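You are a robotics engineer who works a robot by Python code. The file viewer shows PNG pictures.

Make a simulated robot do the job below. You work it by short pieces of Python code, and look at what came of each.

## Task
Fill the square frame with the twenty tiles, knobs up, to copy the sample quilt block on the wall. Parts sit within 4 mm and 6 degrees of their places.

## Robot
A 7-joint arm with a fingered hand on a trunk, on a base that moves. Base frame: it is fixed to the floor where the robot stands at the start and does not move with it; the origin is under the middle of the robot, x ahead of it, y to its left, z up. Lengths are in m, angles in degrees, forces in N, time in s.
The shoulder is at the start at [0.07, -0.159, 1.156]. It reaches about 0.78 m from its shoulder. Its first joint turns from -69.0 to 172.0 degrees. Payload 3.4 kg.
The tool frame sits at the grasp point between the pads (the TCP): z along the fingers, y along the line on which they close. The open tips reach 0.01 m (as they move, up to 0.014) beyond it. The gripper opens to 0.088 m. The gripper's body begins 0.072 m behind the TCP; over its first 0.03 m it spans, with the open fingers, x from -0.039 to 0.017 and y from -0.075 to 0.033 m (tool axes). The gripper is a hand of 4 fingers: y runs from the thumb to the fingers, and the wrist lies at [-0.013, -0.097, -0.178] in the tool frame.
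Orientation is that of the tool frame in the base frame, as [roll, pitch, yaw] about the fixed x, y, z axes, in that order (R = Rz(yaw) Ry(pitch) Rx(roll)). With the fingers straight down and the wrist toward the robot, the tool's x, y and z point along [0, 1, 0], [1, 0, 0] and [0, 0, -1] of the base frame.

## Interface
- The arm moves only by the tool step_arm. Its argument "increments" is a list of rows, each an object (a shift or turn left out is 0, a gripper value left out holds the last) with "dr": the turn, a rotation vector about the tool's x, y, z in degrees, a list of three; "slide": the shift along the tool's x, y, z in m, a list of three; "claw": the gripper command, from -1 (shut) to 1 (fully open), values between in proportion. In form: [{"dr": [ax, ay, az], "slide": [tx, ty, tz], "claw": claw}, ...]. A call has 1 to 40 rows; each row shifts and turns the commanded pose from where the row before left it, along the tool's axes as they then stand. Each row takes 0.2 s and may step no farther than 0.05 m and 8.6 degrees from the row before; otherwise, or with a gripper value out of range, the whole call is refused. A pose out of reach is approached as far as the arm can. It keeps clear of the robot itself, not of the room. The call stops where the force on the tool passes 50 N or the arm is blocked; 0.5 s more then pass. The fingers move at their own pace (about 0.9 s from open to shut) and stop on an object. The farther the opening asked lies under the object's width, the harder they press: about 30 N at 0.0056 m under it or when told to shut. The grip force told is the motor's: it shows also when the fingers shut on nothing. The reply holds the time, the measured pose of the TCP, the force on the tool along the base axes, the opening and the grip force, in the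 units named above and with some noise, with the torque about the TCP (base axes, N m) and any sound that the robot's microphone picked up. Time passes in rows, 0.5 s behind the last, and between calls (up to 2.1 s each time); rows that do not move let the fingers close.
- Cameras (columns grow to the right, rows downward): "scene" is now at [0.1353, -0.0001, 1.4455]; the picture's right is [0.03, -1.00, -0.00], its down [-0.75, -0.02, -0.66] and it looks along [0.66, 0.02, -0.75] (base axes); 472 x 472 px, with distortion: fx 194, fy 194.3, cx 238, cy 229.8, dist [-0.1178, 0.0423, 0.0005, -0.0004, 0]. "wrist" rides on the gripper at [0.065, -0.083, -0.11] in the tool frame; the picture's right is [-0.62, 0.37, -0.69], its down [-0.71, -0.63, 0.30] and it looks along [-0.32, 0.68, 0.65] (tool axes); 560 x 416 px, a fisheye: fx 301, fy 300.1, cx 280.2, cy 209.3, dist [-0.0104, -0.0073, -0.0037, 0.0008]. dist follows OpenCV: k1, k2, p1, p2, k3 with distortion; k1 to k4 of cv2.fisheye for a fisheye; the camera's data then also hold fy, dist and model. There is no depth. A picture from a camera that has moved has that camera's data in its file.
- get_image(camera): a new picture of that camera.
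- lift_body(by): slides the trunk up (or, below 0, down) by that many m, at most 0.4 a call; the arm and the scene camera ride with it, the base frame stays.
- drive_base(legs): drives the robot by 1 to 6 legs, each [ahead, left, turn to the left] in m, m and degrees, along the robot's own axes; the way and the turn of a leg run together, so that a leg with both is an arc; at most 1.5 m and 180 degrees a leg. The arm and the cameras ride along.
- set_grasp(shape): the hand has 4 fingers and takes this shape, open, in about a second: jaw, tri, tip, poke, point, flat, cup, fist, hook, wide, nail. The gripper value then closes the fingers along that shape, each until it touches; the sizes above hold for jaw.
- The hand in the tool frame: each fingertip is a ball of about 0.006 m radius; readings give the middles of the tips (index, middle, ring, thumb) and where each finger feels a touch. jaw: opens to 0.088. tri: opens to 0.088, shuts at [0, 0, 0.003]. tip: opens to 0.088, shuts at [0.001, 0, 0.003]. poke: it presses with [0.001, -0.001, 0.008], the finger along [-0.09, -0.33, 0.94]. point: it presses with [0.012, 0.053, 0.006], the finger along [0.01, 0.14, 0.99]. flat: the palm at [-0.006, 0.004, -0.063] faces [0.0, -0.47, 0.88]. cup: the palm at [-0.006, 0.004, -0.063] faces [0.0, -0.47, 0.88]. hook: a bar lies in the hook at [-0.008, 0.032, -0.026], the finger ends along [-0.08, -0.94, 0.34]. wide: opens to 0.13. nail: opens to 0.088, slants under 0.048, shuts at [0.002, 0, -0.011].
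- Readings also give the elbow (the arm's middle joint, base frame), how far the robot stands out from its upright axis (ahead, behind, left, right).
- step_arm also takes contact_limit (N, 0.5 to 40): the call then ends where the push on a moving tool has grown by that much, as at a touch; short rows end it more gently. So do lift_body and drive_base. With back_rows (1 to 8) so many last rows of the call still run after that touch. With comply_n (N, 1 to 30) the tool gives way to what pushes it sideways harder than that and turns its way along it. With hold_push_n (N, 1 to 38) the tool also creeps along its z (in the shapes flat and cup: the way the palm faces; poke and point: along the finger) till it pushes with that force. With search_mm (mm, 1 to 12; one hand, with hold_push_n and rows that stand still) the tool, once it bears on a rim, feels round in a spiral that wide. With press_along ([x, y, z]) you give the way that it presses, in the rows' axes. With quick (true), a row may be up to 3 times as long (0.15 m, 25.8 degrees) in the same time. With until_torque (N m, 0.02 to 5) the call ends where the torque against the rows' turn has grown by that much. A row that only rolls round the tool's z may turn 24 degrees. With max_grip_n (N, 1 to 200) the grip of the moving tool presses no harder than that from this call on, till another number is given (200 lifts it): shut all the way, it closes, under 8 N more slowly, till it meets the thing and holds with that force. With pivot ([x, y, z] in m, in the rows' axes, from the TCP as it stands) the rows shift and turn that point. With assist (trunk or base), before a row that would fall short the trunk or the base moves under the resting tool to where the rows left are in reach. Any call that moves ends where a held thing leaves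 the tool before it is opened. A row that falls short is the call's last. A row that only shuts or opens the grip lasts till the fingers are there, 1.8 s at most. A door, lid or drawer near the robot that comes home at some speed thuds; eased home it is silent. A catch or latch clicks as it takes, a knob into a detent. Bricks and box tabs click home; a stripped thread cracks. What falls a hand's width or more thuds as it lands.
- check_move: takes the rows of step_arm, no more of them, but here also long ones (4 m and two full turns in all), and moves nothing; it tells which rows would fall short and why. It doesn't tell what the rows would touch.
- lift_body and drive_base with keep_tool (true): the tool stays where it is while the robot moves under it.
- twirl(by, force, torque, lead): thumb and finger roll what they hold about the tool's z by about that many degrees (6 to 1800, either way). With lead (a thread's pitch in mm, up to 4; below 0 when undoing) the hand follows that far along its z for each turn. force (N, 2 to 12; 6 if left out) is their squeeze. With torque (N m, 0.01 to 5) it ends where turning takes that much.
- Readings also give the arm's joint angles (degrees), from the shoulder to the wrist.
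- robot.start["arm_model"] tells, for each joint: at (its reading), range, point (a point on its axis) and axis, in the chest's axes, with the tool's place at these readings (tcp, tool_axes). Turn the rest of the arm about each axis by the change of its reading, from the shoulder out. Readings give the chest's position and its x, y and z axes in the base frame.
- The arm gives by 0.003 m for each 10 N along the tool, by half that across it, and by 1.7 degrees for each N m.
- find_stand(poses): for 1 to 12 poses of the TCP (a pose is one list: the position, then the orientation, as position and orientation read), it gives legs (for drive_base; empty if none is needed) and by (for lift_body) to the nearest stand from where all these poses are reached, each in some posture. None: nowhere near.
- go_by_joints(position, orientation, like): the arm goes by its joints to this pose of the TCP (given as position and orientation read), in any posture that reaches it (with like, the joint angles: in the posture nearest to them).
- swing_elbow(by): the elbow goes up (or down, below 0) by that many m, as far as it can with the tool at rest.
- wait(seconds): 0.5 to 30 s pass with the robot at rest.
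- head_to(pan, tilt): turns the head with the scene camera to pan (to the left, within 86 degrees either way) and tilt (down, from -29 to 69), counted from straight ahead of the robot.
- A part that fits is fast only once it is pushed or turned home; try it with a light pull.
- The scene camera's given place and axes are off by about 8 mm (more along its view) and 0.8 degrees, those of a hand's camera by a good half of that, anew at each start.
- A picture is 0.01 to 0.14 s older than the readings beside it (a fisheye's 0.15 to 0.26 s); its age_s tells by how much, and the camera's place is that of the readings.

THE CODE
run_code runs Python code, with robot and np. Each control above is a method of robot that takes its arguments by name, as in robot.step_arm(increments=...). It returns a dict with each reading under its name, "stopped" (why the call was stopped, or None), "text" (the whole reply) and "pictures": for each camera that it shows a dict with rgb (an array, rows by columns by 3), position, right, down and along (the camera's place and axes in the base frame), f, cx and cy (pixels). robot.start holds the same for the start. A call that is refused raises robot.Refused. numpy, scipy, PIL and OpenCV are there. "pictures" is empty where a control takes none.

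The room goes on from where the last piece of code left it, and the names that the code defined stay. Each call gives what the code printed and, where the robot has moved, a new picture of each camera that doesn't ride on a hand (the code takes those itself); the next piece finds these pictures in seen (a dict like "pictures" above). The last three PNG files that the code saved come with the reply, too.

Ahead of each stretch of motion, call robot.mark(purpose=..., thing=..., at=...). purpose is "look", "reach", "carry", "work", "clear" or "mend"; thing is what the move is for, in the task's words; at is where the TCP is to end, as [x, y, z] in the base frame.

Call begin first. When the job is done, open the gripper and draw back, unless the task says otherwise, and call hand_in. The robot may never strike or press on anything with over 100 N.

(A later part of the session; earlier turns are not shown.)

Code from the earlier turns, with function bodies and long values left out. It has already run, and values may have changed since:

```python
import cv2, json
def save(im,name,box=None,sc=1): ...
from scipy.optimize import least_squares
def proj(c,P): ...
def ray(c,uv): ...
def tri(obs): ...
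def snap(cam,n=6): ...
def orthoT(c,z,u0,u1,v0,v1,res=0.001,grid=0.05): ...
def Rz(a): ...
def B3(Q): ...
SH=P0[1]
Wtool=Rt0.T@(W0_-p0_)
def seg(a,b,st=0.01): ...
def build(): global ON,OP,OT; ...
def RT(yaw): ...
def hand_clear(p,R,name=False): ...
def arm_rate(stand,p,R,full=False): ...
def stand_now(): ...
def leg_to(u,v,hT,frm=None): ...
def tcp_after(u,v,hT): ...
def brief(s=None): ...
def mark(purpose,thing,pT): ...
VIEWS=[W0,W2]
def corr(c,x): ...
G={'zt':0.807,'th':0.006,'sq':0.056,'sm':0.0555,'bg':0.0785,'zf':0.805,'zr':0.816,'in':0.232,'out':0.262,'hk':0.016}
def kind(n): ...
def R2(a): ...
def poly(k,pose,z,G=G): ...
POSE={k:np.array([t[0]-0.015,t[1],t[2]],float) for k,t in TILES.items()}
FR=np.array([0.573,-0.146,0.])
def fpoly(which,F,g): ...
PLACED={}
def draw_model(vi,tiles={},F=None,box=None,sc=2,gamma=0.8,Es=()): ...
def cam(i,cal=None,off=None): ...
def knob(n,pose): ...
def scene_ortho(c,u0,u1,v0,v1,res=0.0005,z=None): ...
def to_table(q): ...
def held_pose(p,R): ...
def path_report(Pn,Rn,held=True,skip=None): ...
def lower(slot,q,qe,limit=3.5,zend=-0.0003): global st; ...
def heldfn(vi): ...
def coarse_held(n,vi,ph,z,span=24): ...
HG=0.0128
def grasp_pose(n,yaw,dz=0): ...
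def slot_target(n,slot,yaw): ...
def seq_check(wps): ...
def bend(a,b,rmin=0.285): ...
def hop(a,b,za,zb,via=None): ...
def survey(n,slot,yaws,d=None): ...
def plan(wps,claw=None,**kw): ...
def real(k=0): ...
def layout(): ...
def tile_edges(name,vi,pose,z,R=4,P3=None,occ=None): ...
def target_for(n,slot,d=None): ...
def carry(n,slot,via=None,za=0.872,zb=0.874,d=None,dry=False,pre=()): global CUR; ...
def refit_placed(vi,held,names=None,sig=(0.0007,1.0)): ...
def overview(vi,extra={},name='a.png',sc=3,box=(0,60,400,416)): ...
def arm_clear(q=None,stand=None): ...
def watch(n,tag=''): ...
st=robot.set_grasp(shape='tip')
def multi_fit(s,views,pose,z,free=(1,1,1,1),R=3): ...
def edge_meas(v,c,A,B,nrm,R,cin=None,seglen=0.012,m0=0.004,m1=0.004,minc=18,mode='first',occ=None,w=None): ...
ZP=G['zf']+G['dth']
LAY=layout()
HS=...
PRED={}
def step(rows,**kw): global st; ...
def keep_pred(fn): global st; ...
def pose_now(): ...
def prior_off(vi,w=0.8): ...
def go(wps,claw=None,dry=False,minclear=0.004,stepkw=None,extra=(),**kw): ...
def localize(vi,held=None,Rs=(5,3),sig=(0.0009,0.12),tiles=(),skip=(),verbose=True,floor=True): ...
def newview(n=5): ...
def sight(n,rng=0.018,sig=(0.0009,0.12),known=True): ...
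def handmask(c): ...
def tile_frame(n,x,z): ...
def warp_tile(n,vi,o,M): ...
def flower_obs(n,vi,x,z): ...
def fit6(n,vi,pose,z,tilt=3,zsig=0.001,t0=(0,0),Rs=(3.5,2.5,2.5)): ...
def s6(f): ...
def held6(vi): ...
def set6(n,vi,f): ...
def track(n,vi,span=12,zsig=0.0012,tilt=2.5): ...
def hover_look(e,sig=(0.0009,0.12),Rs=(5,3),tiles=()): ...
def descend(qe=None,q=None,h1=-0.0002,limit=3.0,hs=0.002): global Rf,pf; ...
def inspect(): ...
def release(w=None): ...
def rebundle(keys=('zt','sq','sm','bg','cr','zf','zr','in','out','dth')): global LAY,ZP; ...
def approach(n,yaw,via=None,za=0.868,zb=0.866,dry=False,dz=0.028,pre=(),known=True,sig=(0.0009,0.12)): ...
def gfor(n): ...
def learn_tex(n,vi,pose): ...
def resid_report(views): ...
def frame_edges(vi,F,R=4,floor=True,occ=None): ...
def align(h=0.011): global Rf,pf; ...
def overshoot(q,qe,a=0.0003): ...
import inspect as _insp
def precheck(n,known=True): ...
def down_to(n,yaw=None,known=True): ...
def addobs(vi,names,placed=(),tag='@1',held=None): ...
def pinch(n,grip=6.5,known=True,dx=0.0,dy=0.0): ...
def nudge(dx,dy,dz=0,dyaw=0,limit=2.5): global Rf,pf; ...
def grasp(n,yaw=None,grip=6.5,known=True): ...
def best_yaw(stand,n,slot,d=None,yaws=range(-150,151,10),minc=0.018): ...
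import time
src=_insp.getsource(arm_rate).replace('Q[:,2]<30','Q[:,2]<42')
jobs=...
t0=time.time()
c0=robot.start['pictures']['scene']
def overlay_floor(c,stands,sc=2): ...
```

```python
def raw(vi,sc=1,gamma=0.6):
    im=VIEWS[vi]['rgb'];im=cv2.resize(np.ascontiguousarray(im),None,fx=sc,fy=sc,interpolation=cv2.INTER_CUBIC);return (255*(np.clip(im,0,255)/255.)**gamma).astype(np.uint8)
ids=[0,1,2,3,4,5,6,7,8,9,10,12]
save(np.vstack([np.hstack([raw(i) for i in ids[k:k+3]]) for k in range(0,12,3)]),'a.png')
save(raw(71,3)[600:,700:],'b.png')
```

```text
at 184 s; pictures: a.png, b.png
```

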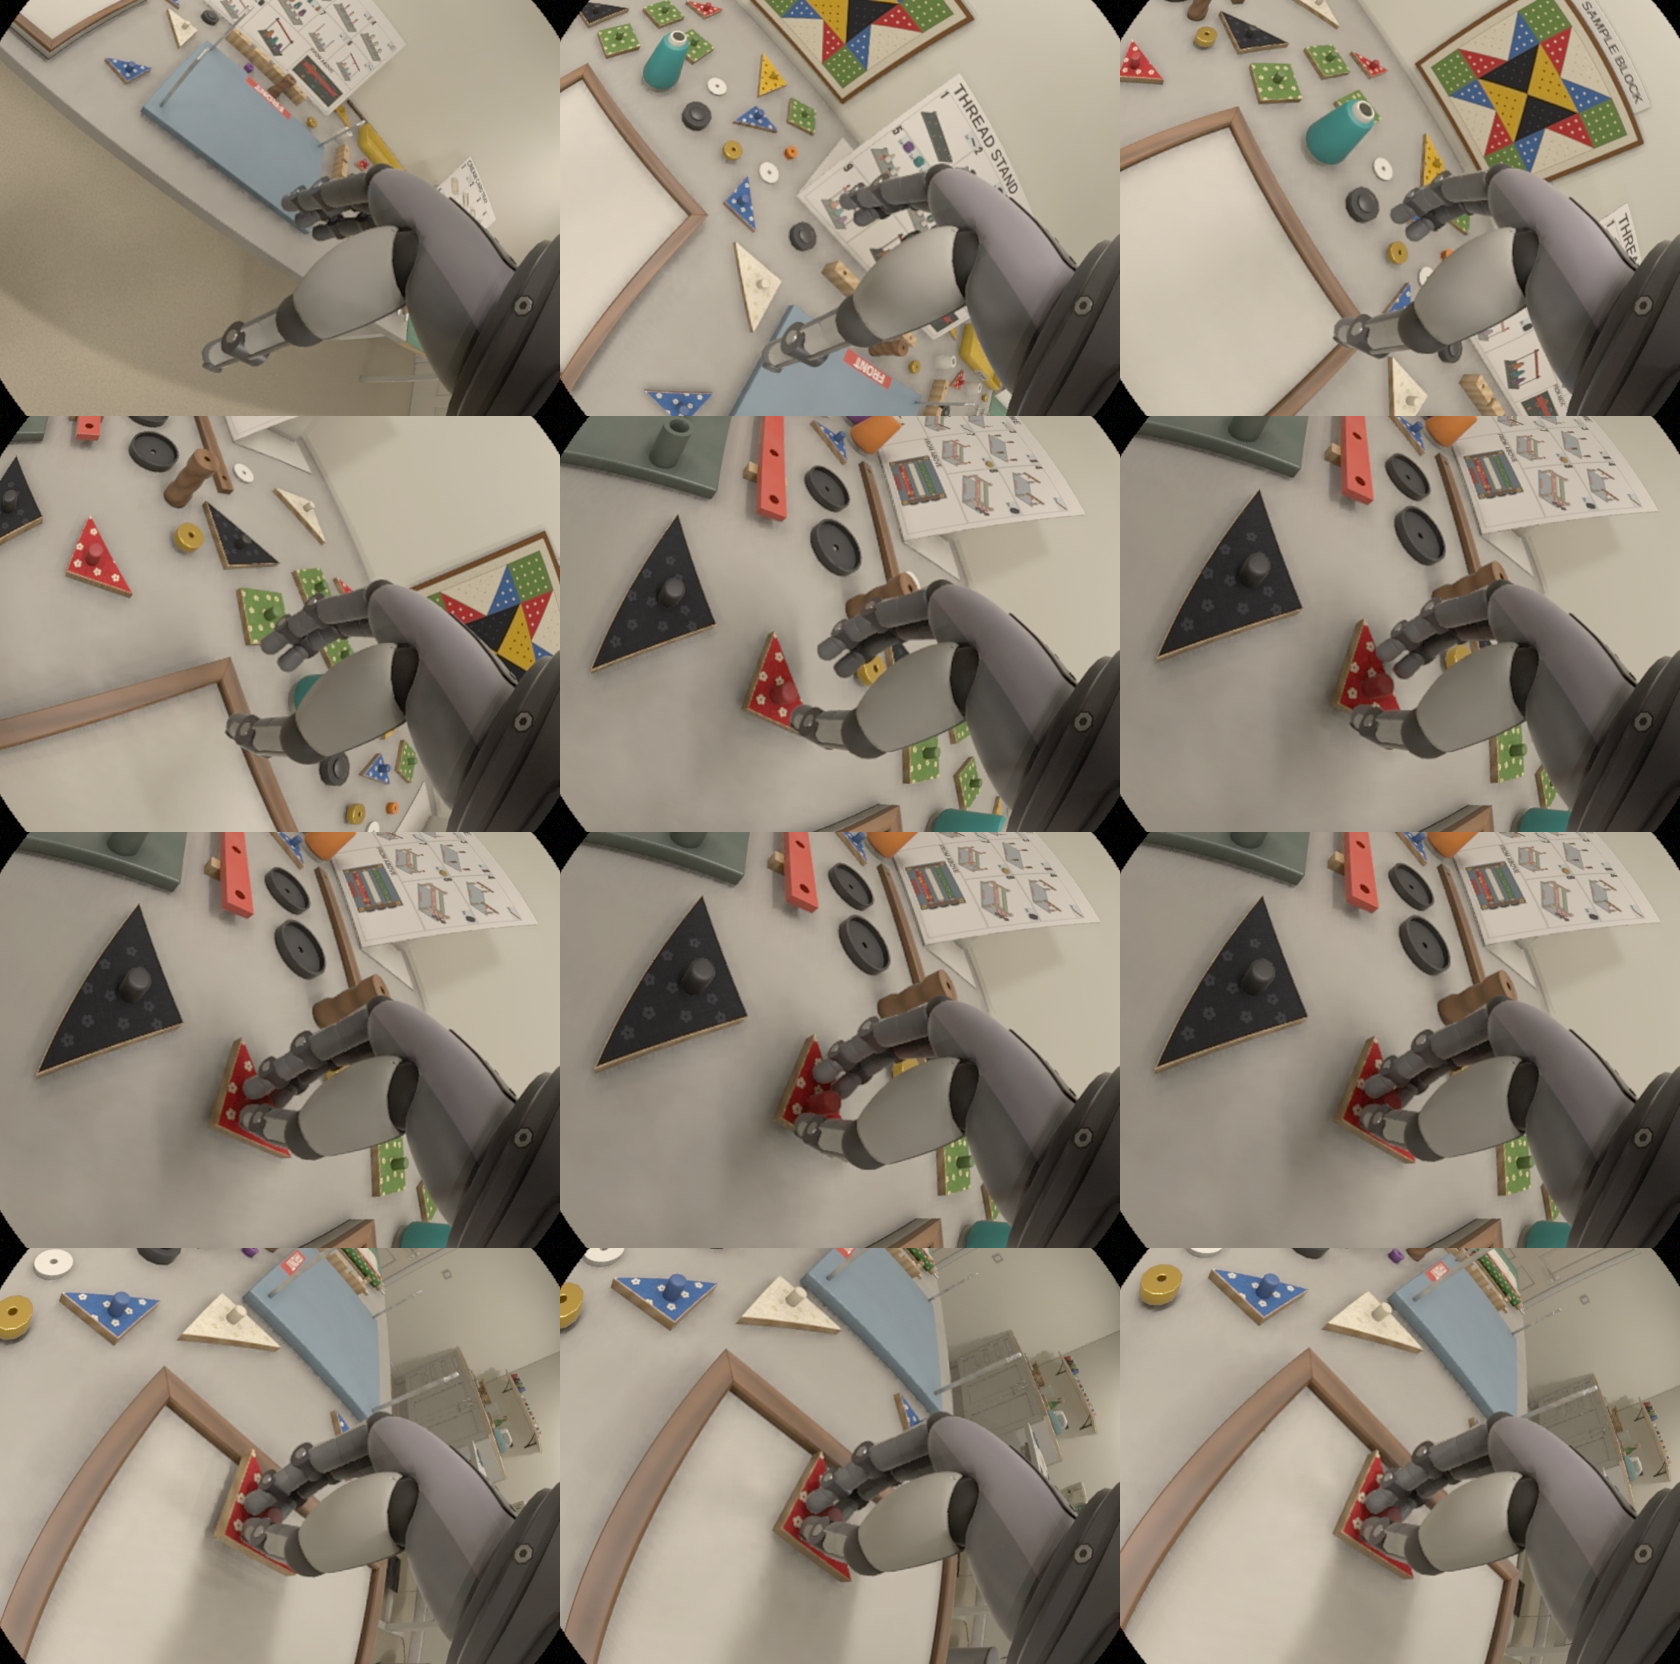

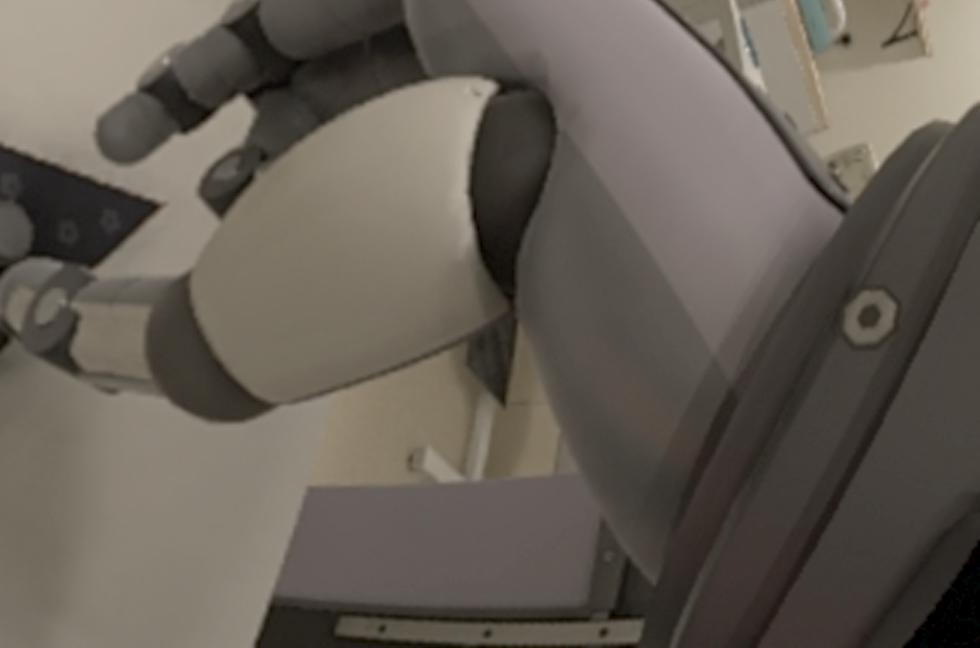

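```python
c=cam(71);s=stand_now();print(c['position'])
for nm,(x,y) in {'foot':(415,460),'leg':(470,480),'col right edge':(450,483),'slab inner':(450,603),'rail':(488,632),'slab top':(590,540),'bolt':(608,556)}.items():
    uv=[(700+x)/3,(600+y)/3];d=ray(c,uv);d=np.ravel(d)
    if nm in('foot','leg'): print(nm,(c['position']+d*(0.02-c['position'][2])/d[2]).round(2))
    else: print(nm,[((c['position']+d*(s[0]+xb-c['position'][0])/d[0])-[s[0],s[1],0]).round(3).tolist() for xb in(0,-0.05,-0.1,-0.15)])
save(np.vstack([np.hstack([raw(i) for i in ids]) for ids in([55,57,61],[63,67,70],[71,72,50])]),'a.png')
```

```text
[0.6171 0.2106 0.9593]
foot [-0.9  -0.5   0.02]
leg [-1.15 -0.56  0.02]
col right edge [[0.0, -0.098, 0.755], [-0.05, -0.12, 0.727], [-0.1, -0.142, 0.699], [-0.15, -0.163, 0.671]]
slab inner [[0.0, -0.037, 0.77], [-0.05, -0.05, 0.744], [-0.1, -0.063, 0.718], [-0.15, -0.077, 0.692]]
rail [[0.0, -0.023, 0.792], [-0.05, -0.035, 0.769], [-0.1, -0.046, 0.746], [-0.15, -0.058, 0.723]]
slab top [[0.0, -0.065, 0.83], [-0.05, -0.082, 0.813], [-0.1, -0.1, 0.795], [-0.15, -0.117, 0.777]]
bolt [[0.0, -0.057, 0.84], [-0.05, -0.073, 0.823], [-0.1, -0.089, 0.807], [-0.15, -0.105, 0.791]]
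at 184 s; pictures: a.png
```

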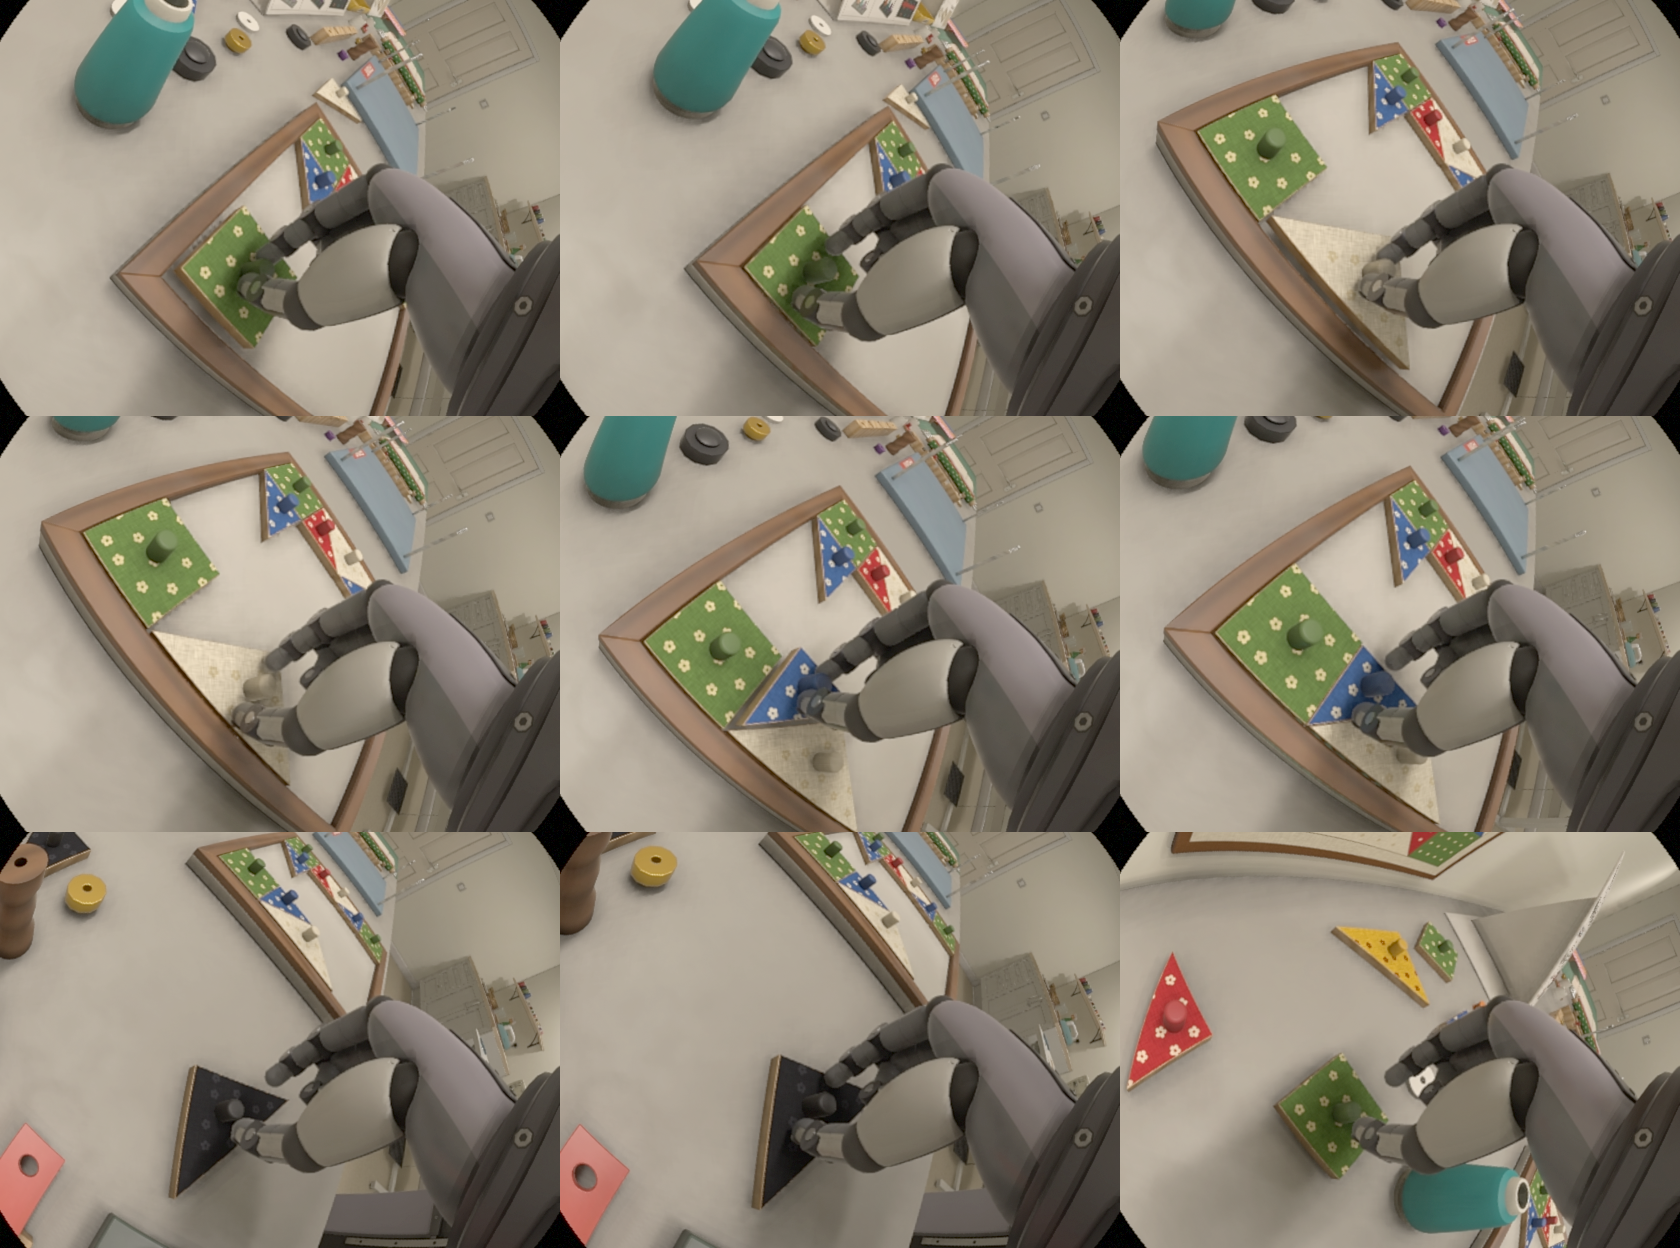

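```python
a=raw(71,5)[1750:,1500:2500];b=raw(72,5)[1750:,1500:2500]
save(np.vstack([a,b]),'a.png'); print(a.shape)
```

```text
(330, 1000, 3)
at 184 s; pictures: a.png
```

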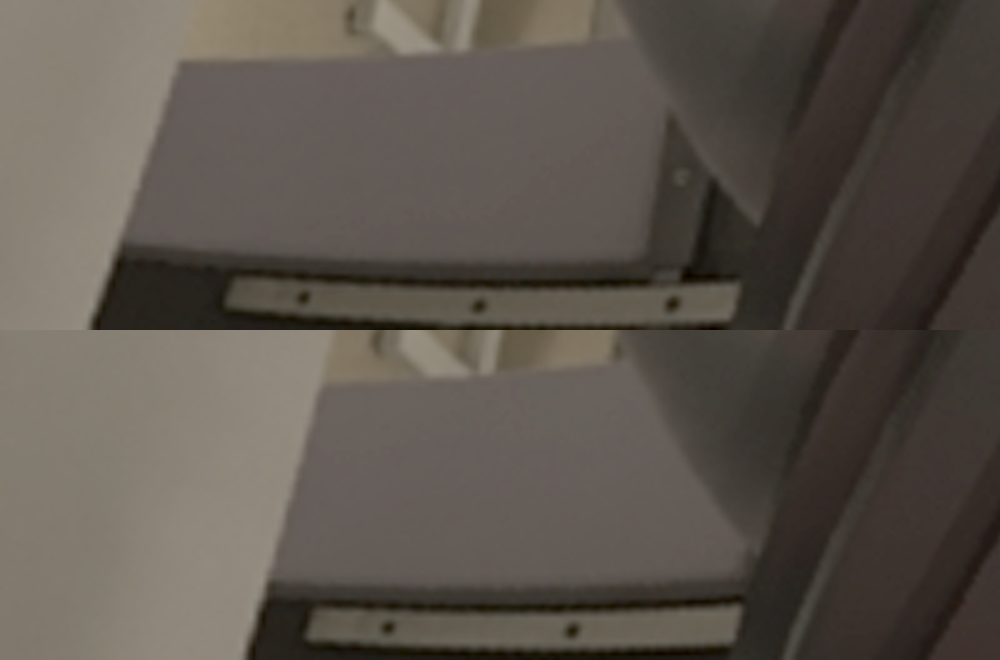

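```python
f_=lambda x,y:[(1500+x+0.5)/5-0.5,(1750+y+0.5)/5-0.5]
for a,b in [((304,297),(389,628-330)),((479,305),(573,631-330))]:
    P,e=tri([(cam(71),f_(*a)),(cam(72),f_(*b))]);print((P-[s[0],s[1],0]).round(3),np.round(e,4))
```

```text
[-0.043 -0.034  0.712] [0.0004 0.0004]
[-0.044 -0.034  0.77 ] [0.0004 0.0004]
at 184 s; pictures: none, as the robot has not moved
```

```python
def drive_sweep(goal,p=None,R=None,held=False,frm=None):
    s=stand_now() if frm is None else frm;p0,R0_=pose_now() if p is None else (p,R);leg=leg_to(*goal,frm=s[:3]);pb=Rz(-s[2])@(p0-[s[0],s[1],0]);Rb=Rz(-s[2])@R0_;out=[]
    for t in np.linspace(0,1,13):
        th=np.radians(leg[2]*t);d=np.array(leg[:2])*t
        if abs(th)>1e-5: d=np.array([[np.sin(th),-(1-np.cos(th))],[1-np.cos(th),np.sin(th)]])/th@d
        o=np.r_[np.array(s[:2])+R2(s[2])@d,0];h=s[2]+leg[2]*t;q=o+Rz(h)@pb
        col=(np.array([[-0.043,0.12,0],[-0.043,-0.12,0],[-0.25,0.12,0],[-0.25,-0.12,0]])@Rz(h).T+o)[:,0].max()
        out.append((o[:2].round(2).tolist(),round(h),q[:2].round(2).tolist(),float(hand_clear(q,Rz(h)@Rb).round(3)),round(float(col),3)))
    return leg,out
SA=(0.305,-0.485,50)
p0,R0_=pose_now();w=[(np.r_[p0[:2],0.885],R0_),(np.array([0.525,-0.262,1.0]),RT(8))]
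go(w,dry=True);rows,Pn,Rn=plan(w);print(path_report(Pn,Rn,False))
leg,o=drive_sweep(SA,*w[-1]);print(leg);[print(x) for x in o]
```

```text
rows 8 clear (np.float64(0.144), np.str_('low'), 9) short None
([16, 12, 21, 47, 75, 102, 127, 145, 155], np.float64(12.0))
[-0.22683789765436638, -0.6176910430829914, 50.0794301480571]
([0.25, 0.15], 0, [0.53, -0.26], 0.192, 0.209)
([0.23, 0.1], 4, [0.54, -0.29], 0.164, 0.2)
([0.22, 0.04], 8, [0.55, -0.32], 0.138, 0.196)
([0.21, -0.01], 12, [0.57, -0.35], 0.118, 0.196)
([0.21, -0.06], 17, [0.59, -0.38], 0.107, 0.2)
([0.21, -0.12], 21, [0.61, -0.41], 0.099, 0.208)
([0.21, -0.17], 25, [0.63, -0.43], 0.075, 0.22)
([0.21, -0.23], 29, [0.65, -0.45], 0.057, 0.235)
([0.22, -0.28], 33, [0.68, -0.48], 0.053, 0.255)
([0.24, -0.33], 37, [0.71, -0.49], 0.064, 0.278)
([0.26, -0.39], 42, [0.74, -0.51], 0.085, 0.305)
([0.28, -0.44], 46, [0.77, -0.53], 0.111, 0.336)
([0.3, -0.49], 50, [0.8, -0.54], 0.094, 0.369)
at 184 s; pictures: scene
```

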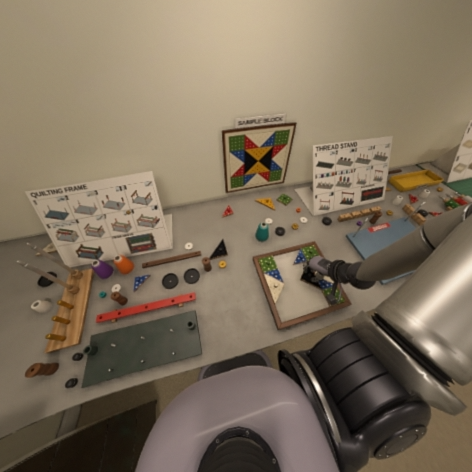

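```python
mark('clear','black tile',w[-1][0]);go(w)
def drive(goal,purpose,thing):
    global st
    leg=leg_to(*goal);robot.mark(purpose=purpose,thing=thing,at=tcp_after(*goal));st=robot.drive_base(legs=[leg]);PRED.clear();brief();print(st['stopped'],np.round(stand_now(),3))
drive(SA,'reach','cream tile')
```

```text
t 186.2 p [ 0.5245 -0.2614  1.001 ] yaw 8.10 z [-0.002 -0.    -1.   ] F [-0.6, -0.4, 0.1] w 0.0223 g 0.1 q [153.5, 10.6, -71.1, 128.3, -102.2, 59.4, 43.7]  
    {"joints allow a turn about the tool's z of": [50.0, -210.0]}
t 189.9 p [ 0.7924 -0.5378  1.0008] yaw 57.70 z [ 0.001 -0.002 -1.   ] F [0.5, -0.5, 0.0] w 0.0223 g 0.2 q [153.5, 10.5, -71.1, 128.5, -102.1, 59.3, 43.6]  
    {'cut short': 'leg 1'}
None [ 0.302 -0.48  49.433  1.156]
at 190 s; pictures: scene
```

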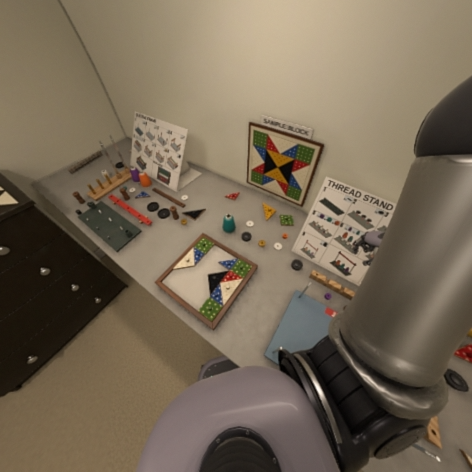

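```python
print(st['text'])
SA1=snap('scene')
robot.mark(purpose='look',thing='tiles at the right',at=st['position']);st=robot.head_to(pan=-84,tilt=52)
SA2=snap('scene',8)
im=cv2.resize(np.ascontiguousarray(SA2['rgb']),None,fx=3,fy=3,interpolation=cv2.INTER_CUBIC);im=(255*(np.clip(im,0,255)/255.)**0.75).astype(np.uint8);save(im,'a.png')
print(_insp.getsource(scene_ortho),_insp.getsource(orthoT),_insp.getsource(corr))
```

```text
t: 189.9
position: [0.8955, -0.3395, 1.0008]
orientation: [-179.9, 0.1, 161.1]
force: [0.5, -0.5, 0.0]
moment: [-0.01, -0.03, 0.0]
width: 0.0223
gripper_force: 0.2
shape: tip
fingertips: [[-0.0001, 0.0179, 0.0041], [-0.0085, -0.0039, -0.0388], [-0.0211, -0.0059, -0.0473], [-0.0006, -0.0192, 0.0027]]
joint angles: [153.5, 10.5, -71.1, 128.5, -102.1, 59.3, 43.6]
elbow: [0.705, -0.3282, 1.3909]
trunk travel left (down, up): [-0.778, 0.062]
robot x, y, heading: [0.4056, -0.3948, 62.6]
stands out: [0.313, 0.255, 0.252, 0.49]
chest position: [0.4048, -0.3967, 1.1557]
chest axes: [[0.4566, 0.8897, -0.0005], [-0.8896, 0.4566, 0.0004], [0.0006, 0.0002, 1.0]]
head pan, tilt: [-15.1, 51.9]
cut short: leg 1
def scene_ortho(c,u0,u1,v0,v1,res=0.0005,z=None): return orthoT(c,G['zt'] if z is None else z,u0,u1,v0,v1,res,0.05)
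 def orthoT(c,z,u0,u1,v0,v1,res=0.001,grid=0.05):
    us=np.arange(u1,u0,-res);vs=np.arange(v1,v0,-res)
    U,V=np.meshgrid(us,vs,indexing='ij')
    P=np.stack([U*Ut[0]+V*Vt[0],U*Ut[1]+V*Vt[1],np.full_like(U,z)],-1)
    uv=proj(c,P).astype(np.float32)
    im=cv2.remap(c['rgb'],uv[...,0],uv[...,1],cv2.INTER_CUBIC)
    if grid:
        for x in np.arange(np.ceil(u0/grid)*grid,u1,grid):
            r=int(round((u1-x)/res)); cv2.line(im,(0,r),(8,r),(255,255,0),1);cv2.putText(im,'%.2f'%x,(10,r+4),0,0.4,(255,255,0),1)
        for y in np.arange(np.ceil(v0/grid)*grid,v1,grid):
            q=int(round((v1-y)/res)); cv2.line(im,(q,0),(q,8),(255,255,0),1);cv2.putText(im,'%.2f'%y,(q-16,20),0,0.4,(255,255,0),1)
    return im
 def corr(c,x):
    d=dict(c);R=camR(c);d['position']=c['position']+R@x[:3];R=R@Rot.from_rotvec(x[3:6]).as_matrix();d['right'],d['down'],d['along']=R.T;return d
at 192 s; pictures: scene, a.png
```

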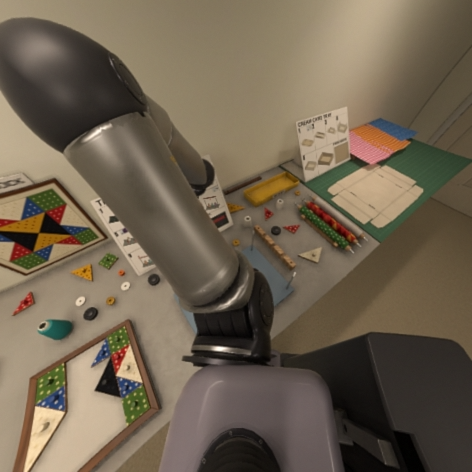

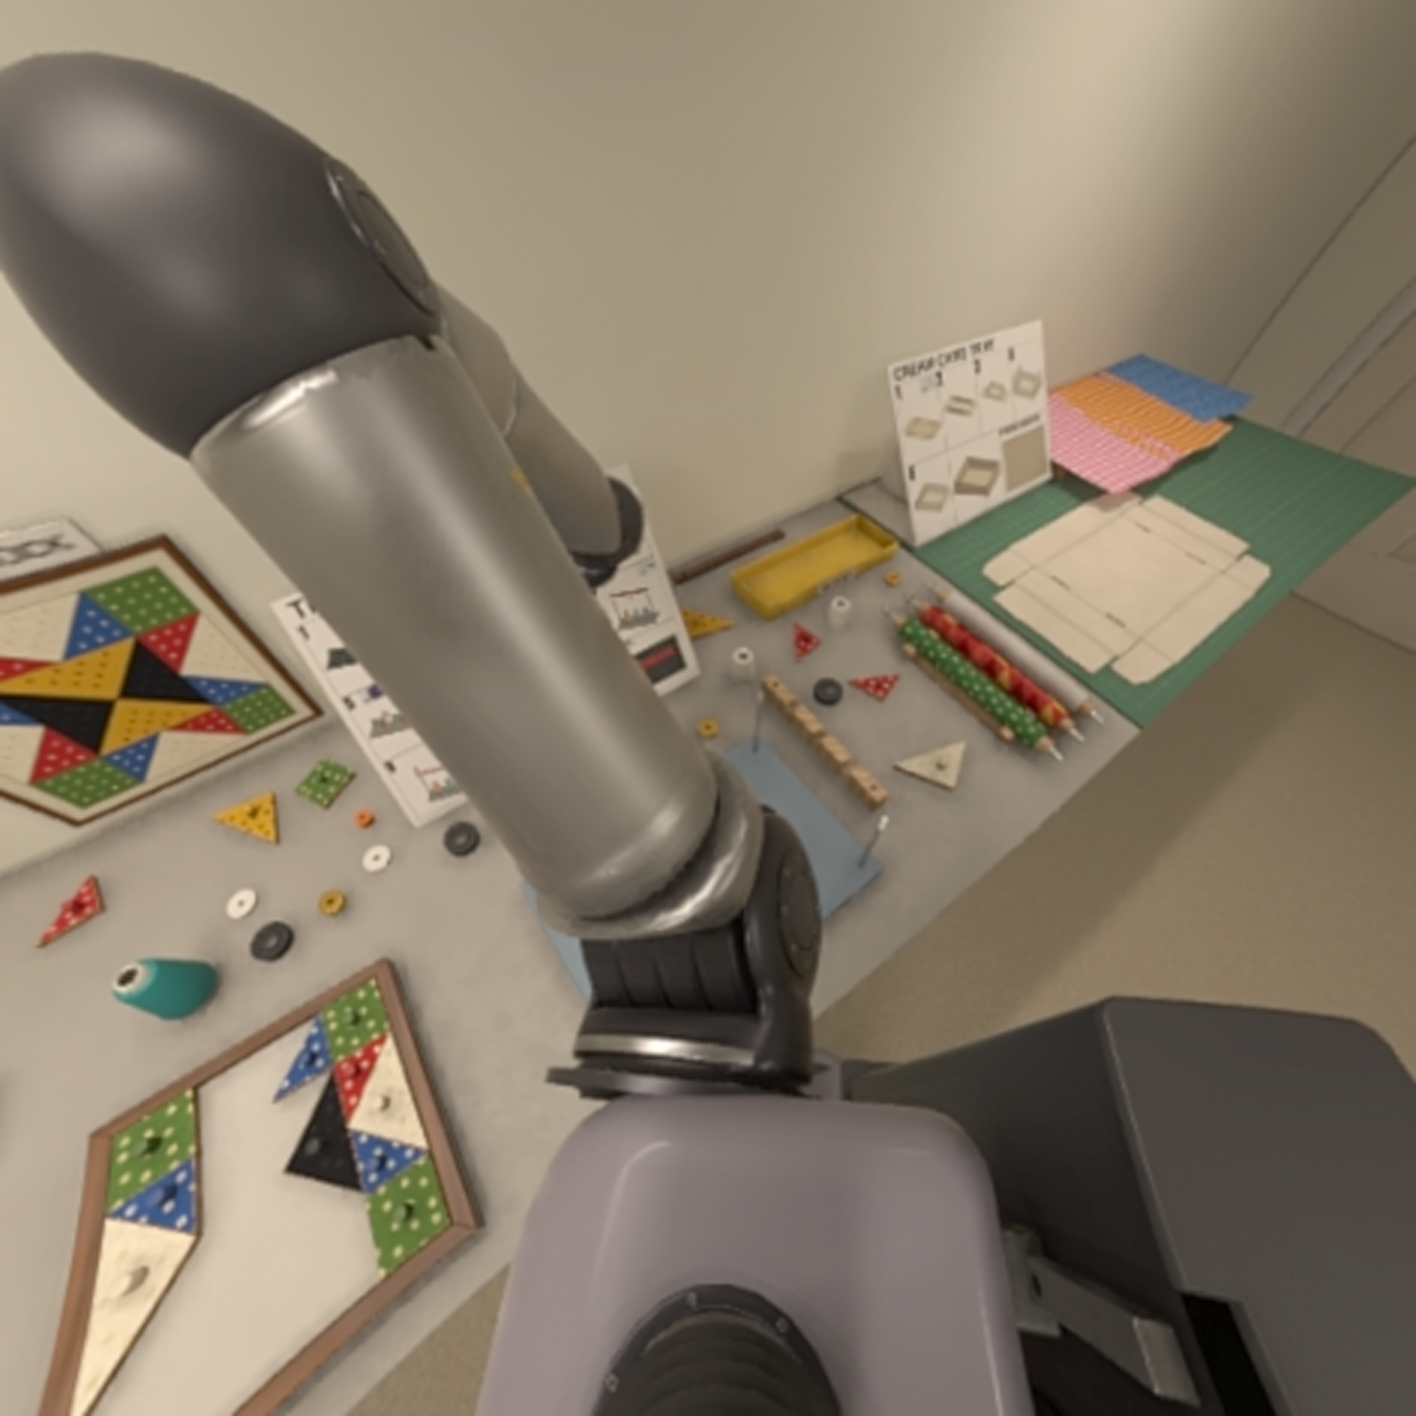

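```python
def sp(x,y): return [(x+0.5)/3-0.5,(y+0.5)/3-0.5]
Po=fpoly('otop',FR,G);print(Po.round(3))
def corner(P,su,sv): return P[np.argmax(P[:,0]*su+P[:,1]*sv)]
Y1=poly('bg',POSE['yellow1'],G['zt']);R2_=poly('sm',POSE['red2'],G['zt']);print(Y1.round(3),R2_.round(3))
pts=[(corner(Po,1,-1),(386,959)),(corner(Po,1,1),(91,1137)),(corner(Po,-1,-1),(482,1226)),(np.r_[POSE['green4'][:2],G['zt']],(325,782)),(Y1[0],(275,793)),(R2_[0],(104,908))]
for P,u_ in pts: print(P.round(3),(np.ravel(proj(SA2,B3(P)[None]))*3+1).round(),u_)
save(orthoT(SA2,G['zt'],0.42,1.05,-1.15,-0.65,0.0006),'a.png')
```

```text
[[ 0.707 -0.018  0.821]
 [ 0.446 -0.015  0.821]
 [ 0.443 -0.276  0.821]
 [ 0.704 -0.278  0.821]]
[[ 0.995 -0.205  0.808]
 [ 1.005 -0.128  0.808]
 [ 0.919 -0.196  0.808]] [[ 0.951 -0.008  0.808]
 [ 1.004  0.001  0.808]
 [ 0.942  0.046  0.808]]
[ 0.704 -0.278  0.821] [380. 962.] (386, 959)
[ 0.707 -0.018  0.821] [  72. 1144.] (91, 1137)
[ 0.443 -0.276  0.821] [ 469. 1246.] (482, 1226)
[ 0.971 -0.266  0.808] [319. 785.] (325, 782)
[ 0.995 -0.205  0.808] [268. 794.] (275, 793)
[ 0.951 -0.008  0.808] [ 90. 911.] (104, 908)
at 192 s; pictures: a.png
```

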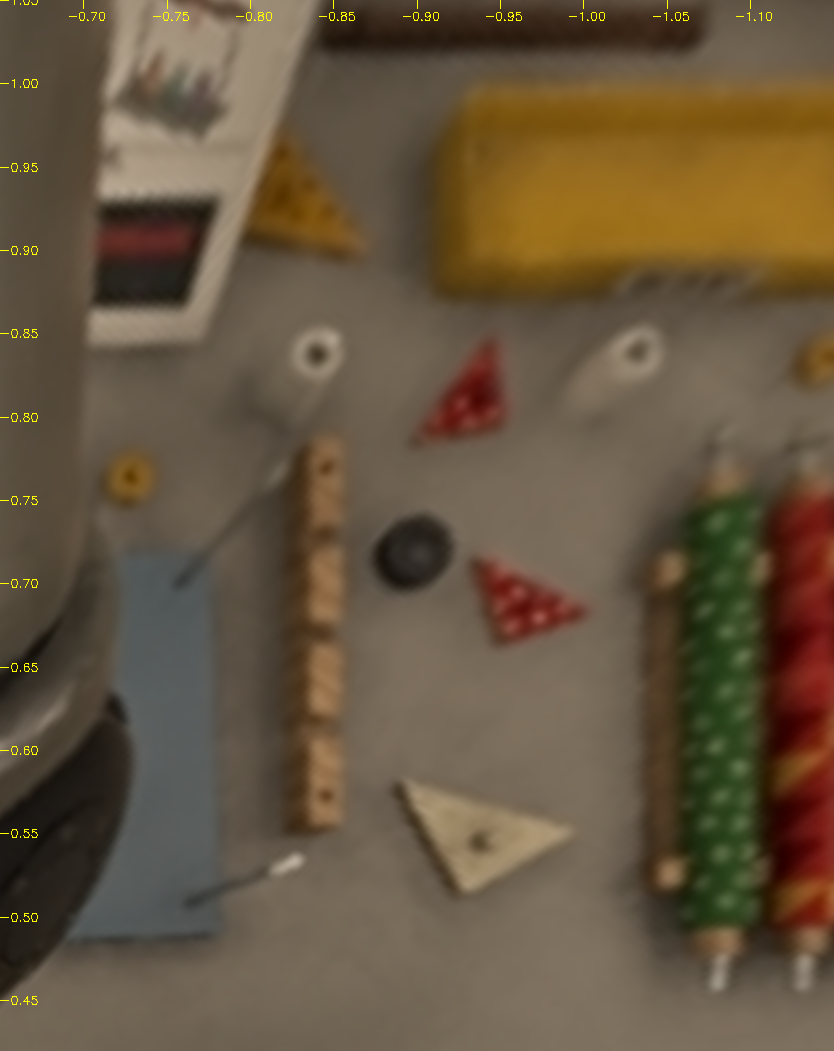

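```python
vi=newview()
tl={n:poly(kind(n),POSE[n],G['zt'],gfor(n)) for n in('yellow1','green4','red2','black2')};tl.update({s:poly(kind(s),to_table(q),ZP,gfor(s)) for s,q in PLACED.items()})
save(draw_model(vi,tl,FR,None,2,0.7),'a.png')
def fitcam(c,pts,sg=(0.008,0.015)):
    def f(x):
        cc=corr(c,x);return np.r_[np.concatenate([np.ravel(proj(cc,B3(P)[None]))-u_ for P,u_ in pts])/0.5,x[:3]/sg[0],x[3:]/sg[1]]
    r=least_squares(f,np.zeros(6),x_scale=0.01);print(r.x[:3].round(4),np.degrees(r.x[3:]).round(2),(r.fun[:-6]*0.5).round(1));return r.x
xs_=fitcam(SA2,[(P,np.array(sp(*u_))) for P,u_ in pts]);SA2c=corr(SA2,xs_)
save(orthoT(SA2c,G['zt'],0.42,1.05,-1.15,-0.65,0.0006),'b.png')
```

```text
[-0.0015  0.0069 -0.0096] [-0.03  0.15  0.75] [ 0.7 -1.   0.6 -1.1 -0.2  1.2 -0.4  0.5 -0.3  0.1 -0.8  0.6]
at 192 s; pictures: a.png, b.png
```

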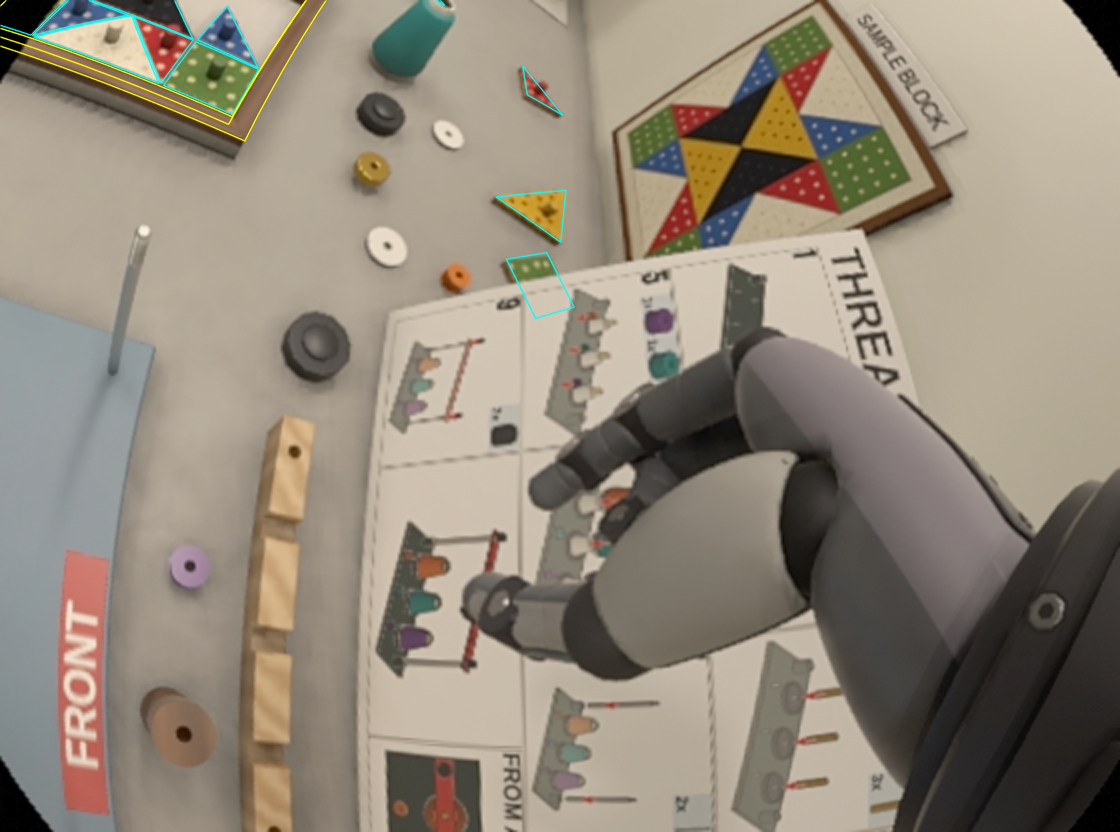

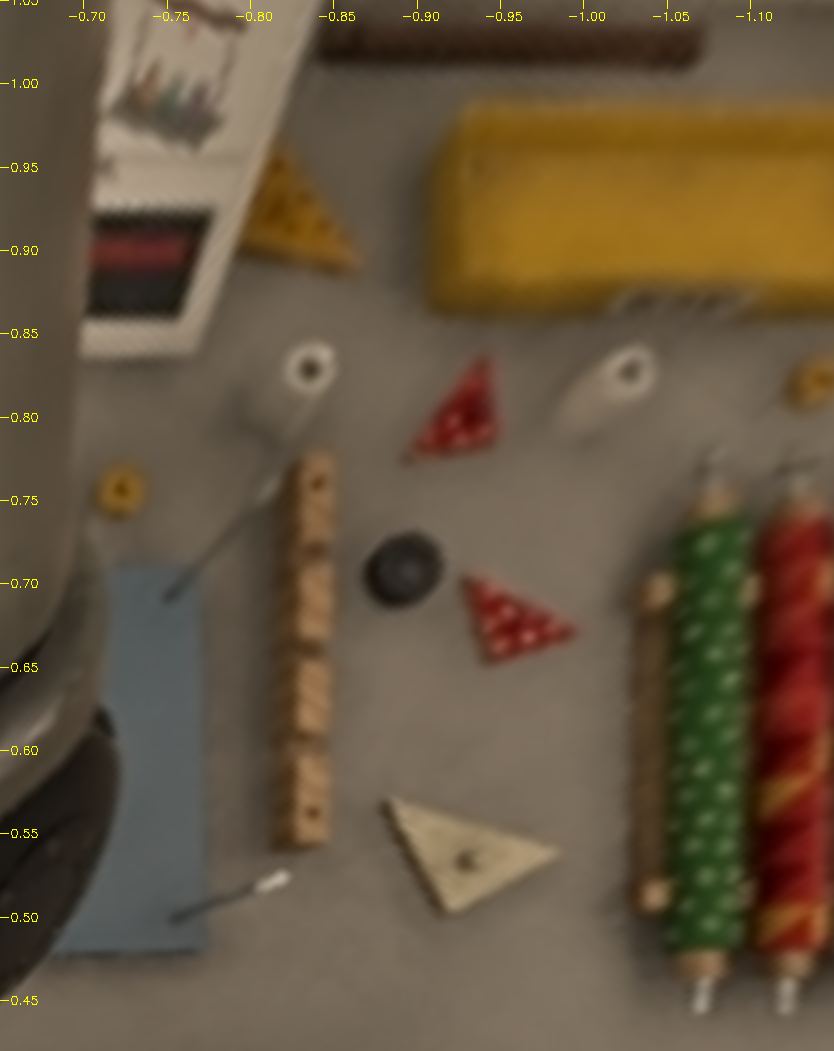

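```python
POSE['cream4']=np.array([0.537,-0.930,163.]);POSE['red4']=np.array([0.676,-0.956,152.]);POSE['red3']=np.array([0.798,-0.928,-127.5]);POSE['yellow2']=np.array([0.924,-0.820,124.])
sc=5;x0,y0=200,140;im=cv2.resize(np.ascontiguousarray(SA2['rgb'][y0:y0+170,x0:x0+190]),None,fx=sc,fy=sc,interpolation=cv2.INTER_CUBIC);im=(255*(np.clip(im,0,255)/255.)**0.7).astype(np.uint8);im0=im.copy()
def pj(P): return ((proj(SA2c,np.array([B3(p) for p in P]))-[x0,y0]+0.5)*sc-0.5)
m=(OP[:,1]<-0.68)&(ON!='wall')&((ON!='boardR')|(OP[:,1]<-0.765))
for p in pj(OP[m]): cv2.circle(im,(int(p[0]),int(p[1])),1,(0,0,255),-1)
for n in('cream4','red4','red3','yellow2'): cv2.polylines(im,[pj(poly(kind(n),POSE[n],G['zt'])).round().astype(np.int32)],True,(0,255,255),1)
save(np.hstack([im0,im]),'a.png')
```

```text
at 192 s; pictures: a.png
```

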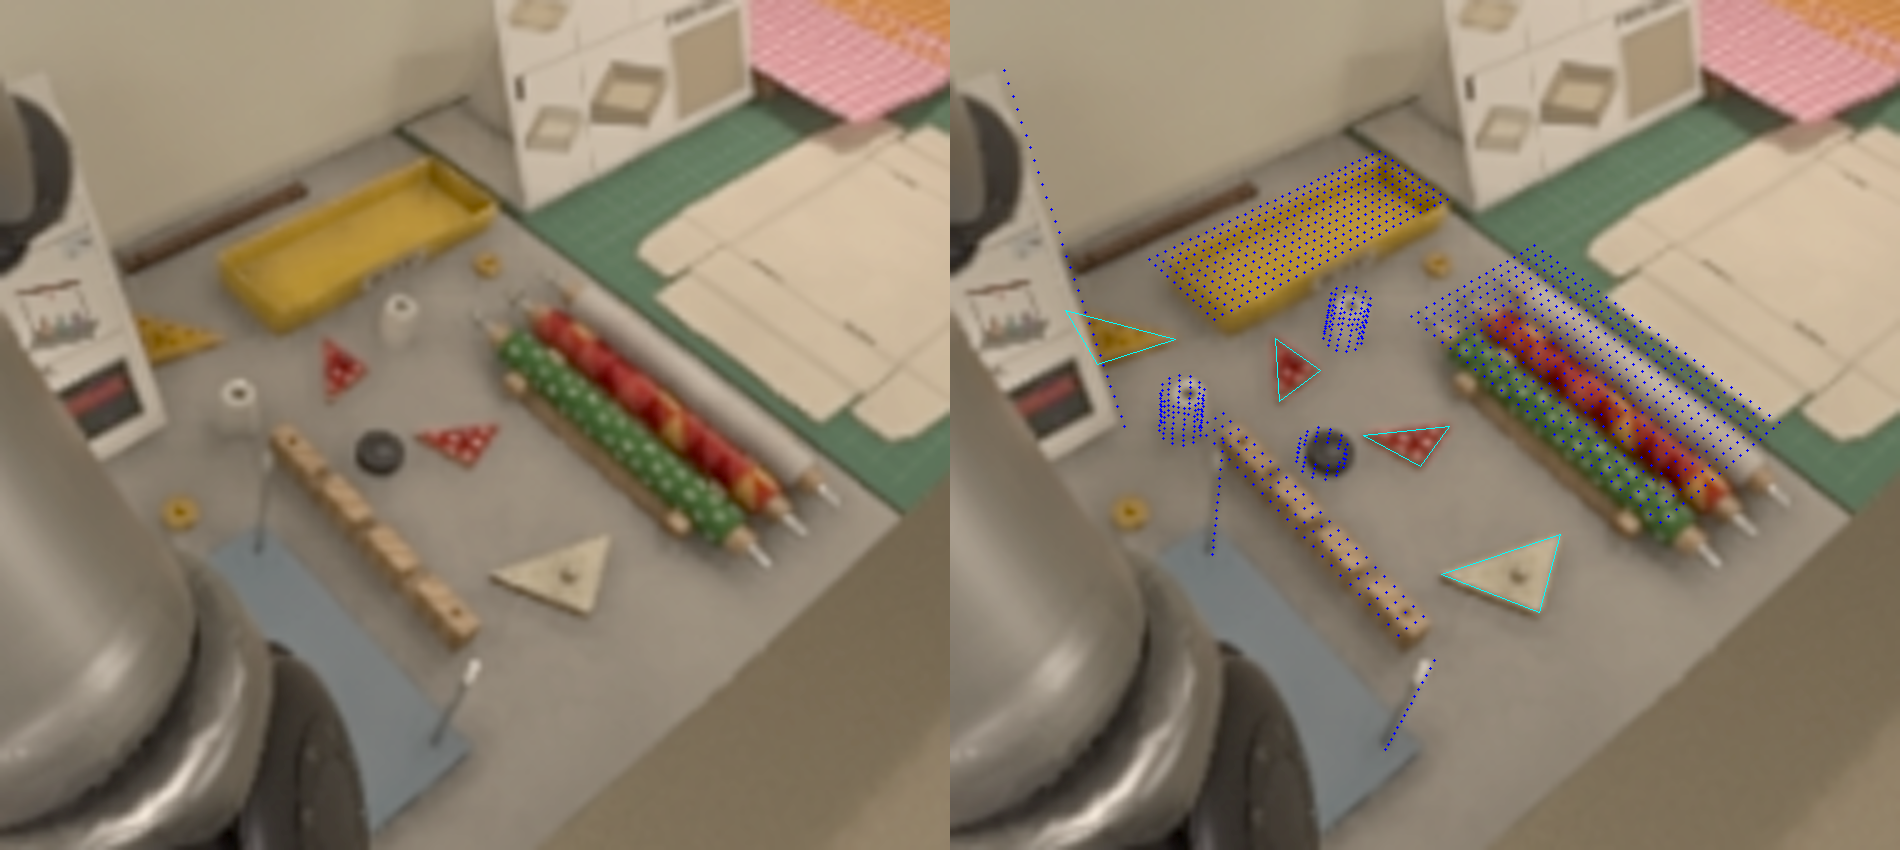

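```python
def shoulder(): s=stand_now();return np.array([s[0],s[1],s[3]])+Rz(s[2])@SH
def wp(u,v,z,y): return (np.array([u,v,z],float),RT(y))
def wrist_d(Pn,Rn): sh=shoulder();return np.array([np.linalg.norm(p+R@Wtool-sh) for p,R in zip(Pn,Rn)])
def lane(y0,y1,z=0.927,u=0.778):
    """vias from the right-hand tiles to the frame"""
    f=lambda t:y0+(y1-y0)*t
    return [(u-0.035,-0.875,z,f(0.25)),(u+0.002,-0.76,z,f(0.45)),(u+0.004,-0.47,z,f(0.75)),(u-0.03,-0.34,z-0.012,f(0.88))]
def trial(n,slot,y,first,via,d=None,za=0.895,zb=0.876):
    d=slot_target(n,slot,0)-3 if d is None else d;T=to_table(LAY[slot]);kp=knob(n,T);g=grasp_pose(n,y);h=grasp_pose(n,y,0.028);e=(np.r_[kp,ZP+HG],RT(y+d))
    w2=hop(g,e,za,zb,via);w=first+[h,g]+w2
    rows,Pn,Rn=plan(w2,frm=g,wmax=8.3);wd=wrist_d(Pn,Rn);cl=min((hand_clear(p,R,True) for p,R in zip(Pn,Rn)),key=lambda a:a[0])
    er=seq_check(w);print(n,y,'rows',len(rows),'wrist %.3f %.3f'%(wd.min(),wd.max()),cl[0],cl[1],er and er[:200])
for y in (-30,0,30,45,60,75):
    first=[wp(0.765,-0.76,0.995,58+(y-58)*0.45),wp(0.55,-0.92,0.905,y)]
    trial('cream4','cream_T',y,first,lane(y,y+14))
```

```text
cream4 -30 rows 30 wrist 0.227 0.436 0.041 rodsR row 8, 9, 10 (row 8: joint 4 at its end (1 is at the shoulder); short by 0.143 m and 2.0 degrees; another posture of the arm reaches the last pose; with assist the robot looks for a place from which t
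cream4 0 rows 30 wrist 0.229 0.436 0.039 rodsR row 8, 9, 10 (row 8: joint 4 at its end (1 is at the shoulder); short by 0.073 m and 1.0 degrees; another posture of the arm reaches the last pose; with assist the robot looks for a place from which t
cream4 30 rows 30 wrist 0.248 0.479 0.04 rodsR row 10 (row 10: the arm would meet the robot's body; short by 0.063 m and 0.0 degrees; another posture of the arm reaches the last pose; with assist the robot looks for a place from which the rows are
cream4 45 rows 30 wrist 0.265 0.496 0.046 rodsR None
cream4 60 rows 30 wrist 0.286 0.509 0.051 low None
cream4 75 rows 30 wrist 0.310 0.518 0.048 low None
at 192 s; pictures: scene
```

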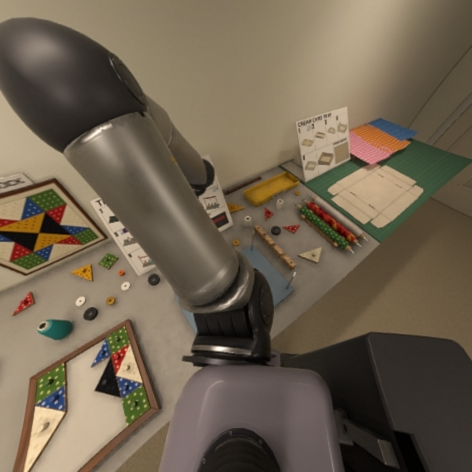

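```python
pre=[wp(0.77,-0.78,0.995,61)]
approach('cream4',66,pre=pre,zb=0.895,dry=True)
f=approach('cream4',66,pre=pre,zb=0.895,known=False)
```

```text
([114, 114, 116, 118, 121, 116, 96, 88, 84, 63, 53, 65, 92, 90, 86, 87, 86, 82, 80], np.float64(52.5))
rows 18 clear (np.float64(0.047), np.str_('rodsR'), 2) short None
t 197.1 p [ 0.532  -0.927   0.8511] yaw 65.70 z [ 0.001  0.003 -1.   ] F [-1.1, -0.5, 0.0] w 0.0223 g 0.0 q [119.5, 102.6, -102.2, 67.9, -94.3, 109.1, -6.1]  
    {'mean force': [-0.04, -0.1, -0.65], "joints allow a turn about the tool's z of": [190.0, -160.0]}
('elbow', array([ 0.617, -0.766,  1.12 ]), 'fore 0.137 low', 'upper 0.140')
seen cream4 [  0.537   -0.9356 163.6857] moved [-0.  -5.6  0.7] score 0.72 35 / 35 3 size ratio 0.998
flowers (6, 27)
at 197 s; pictures: scene, a.png
```

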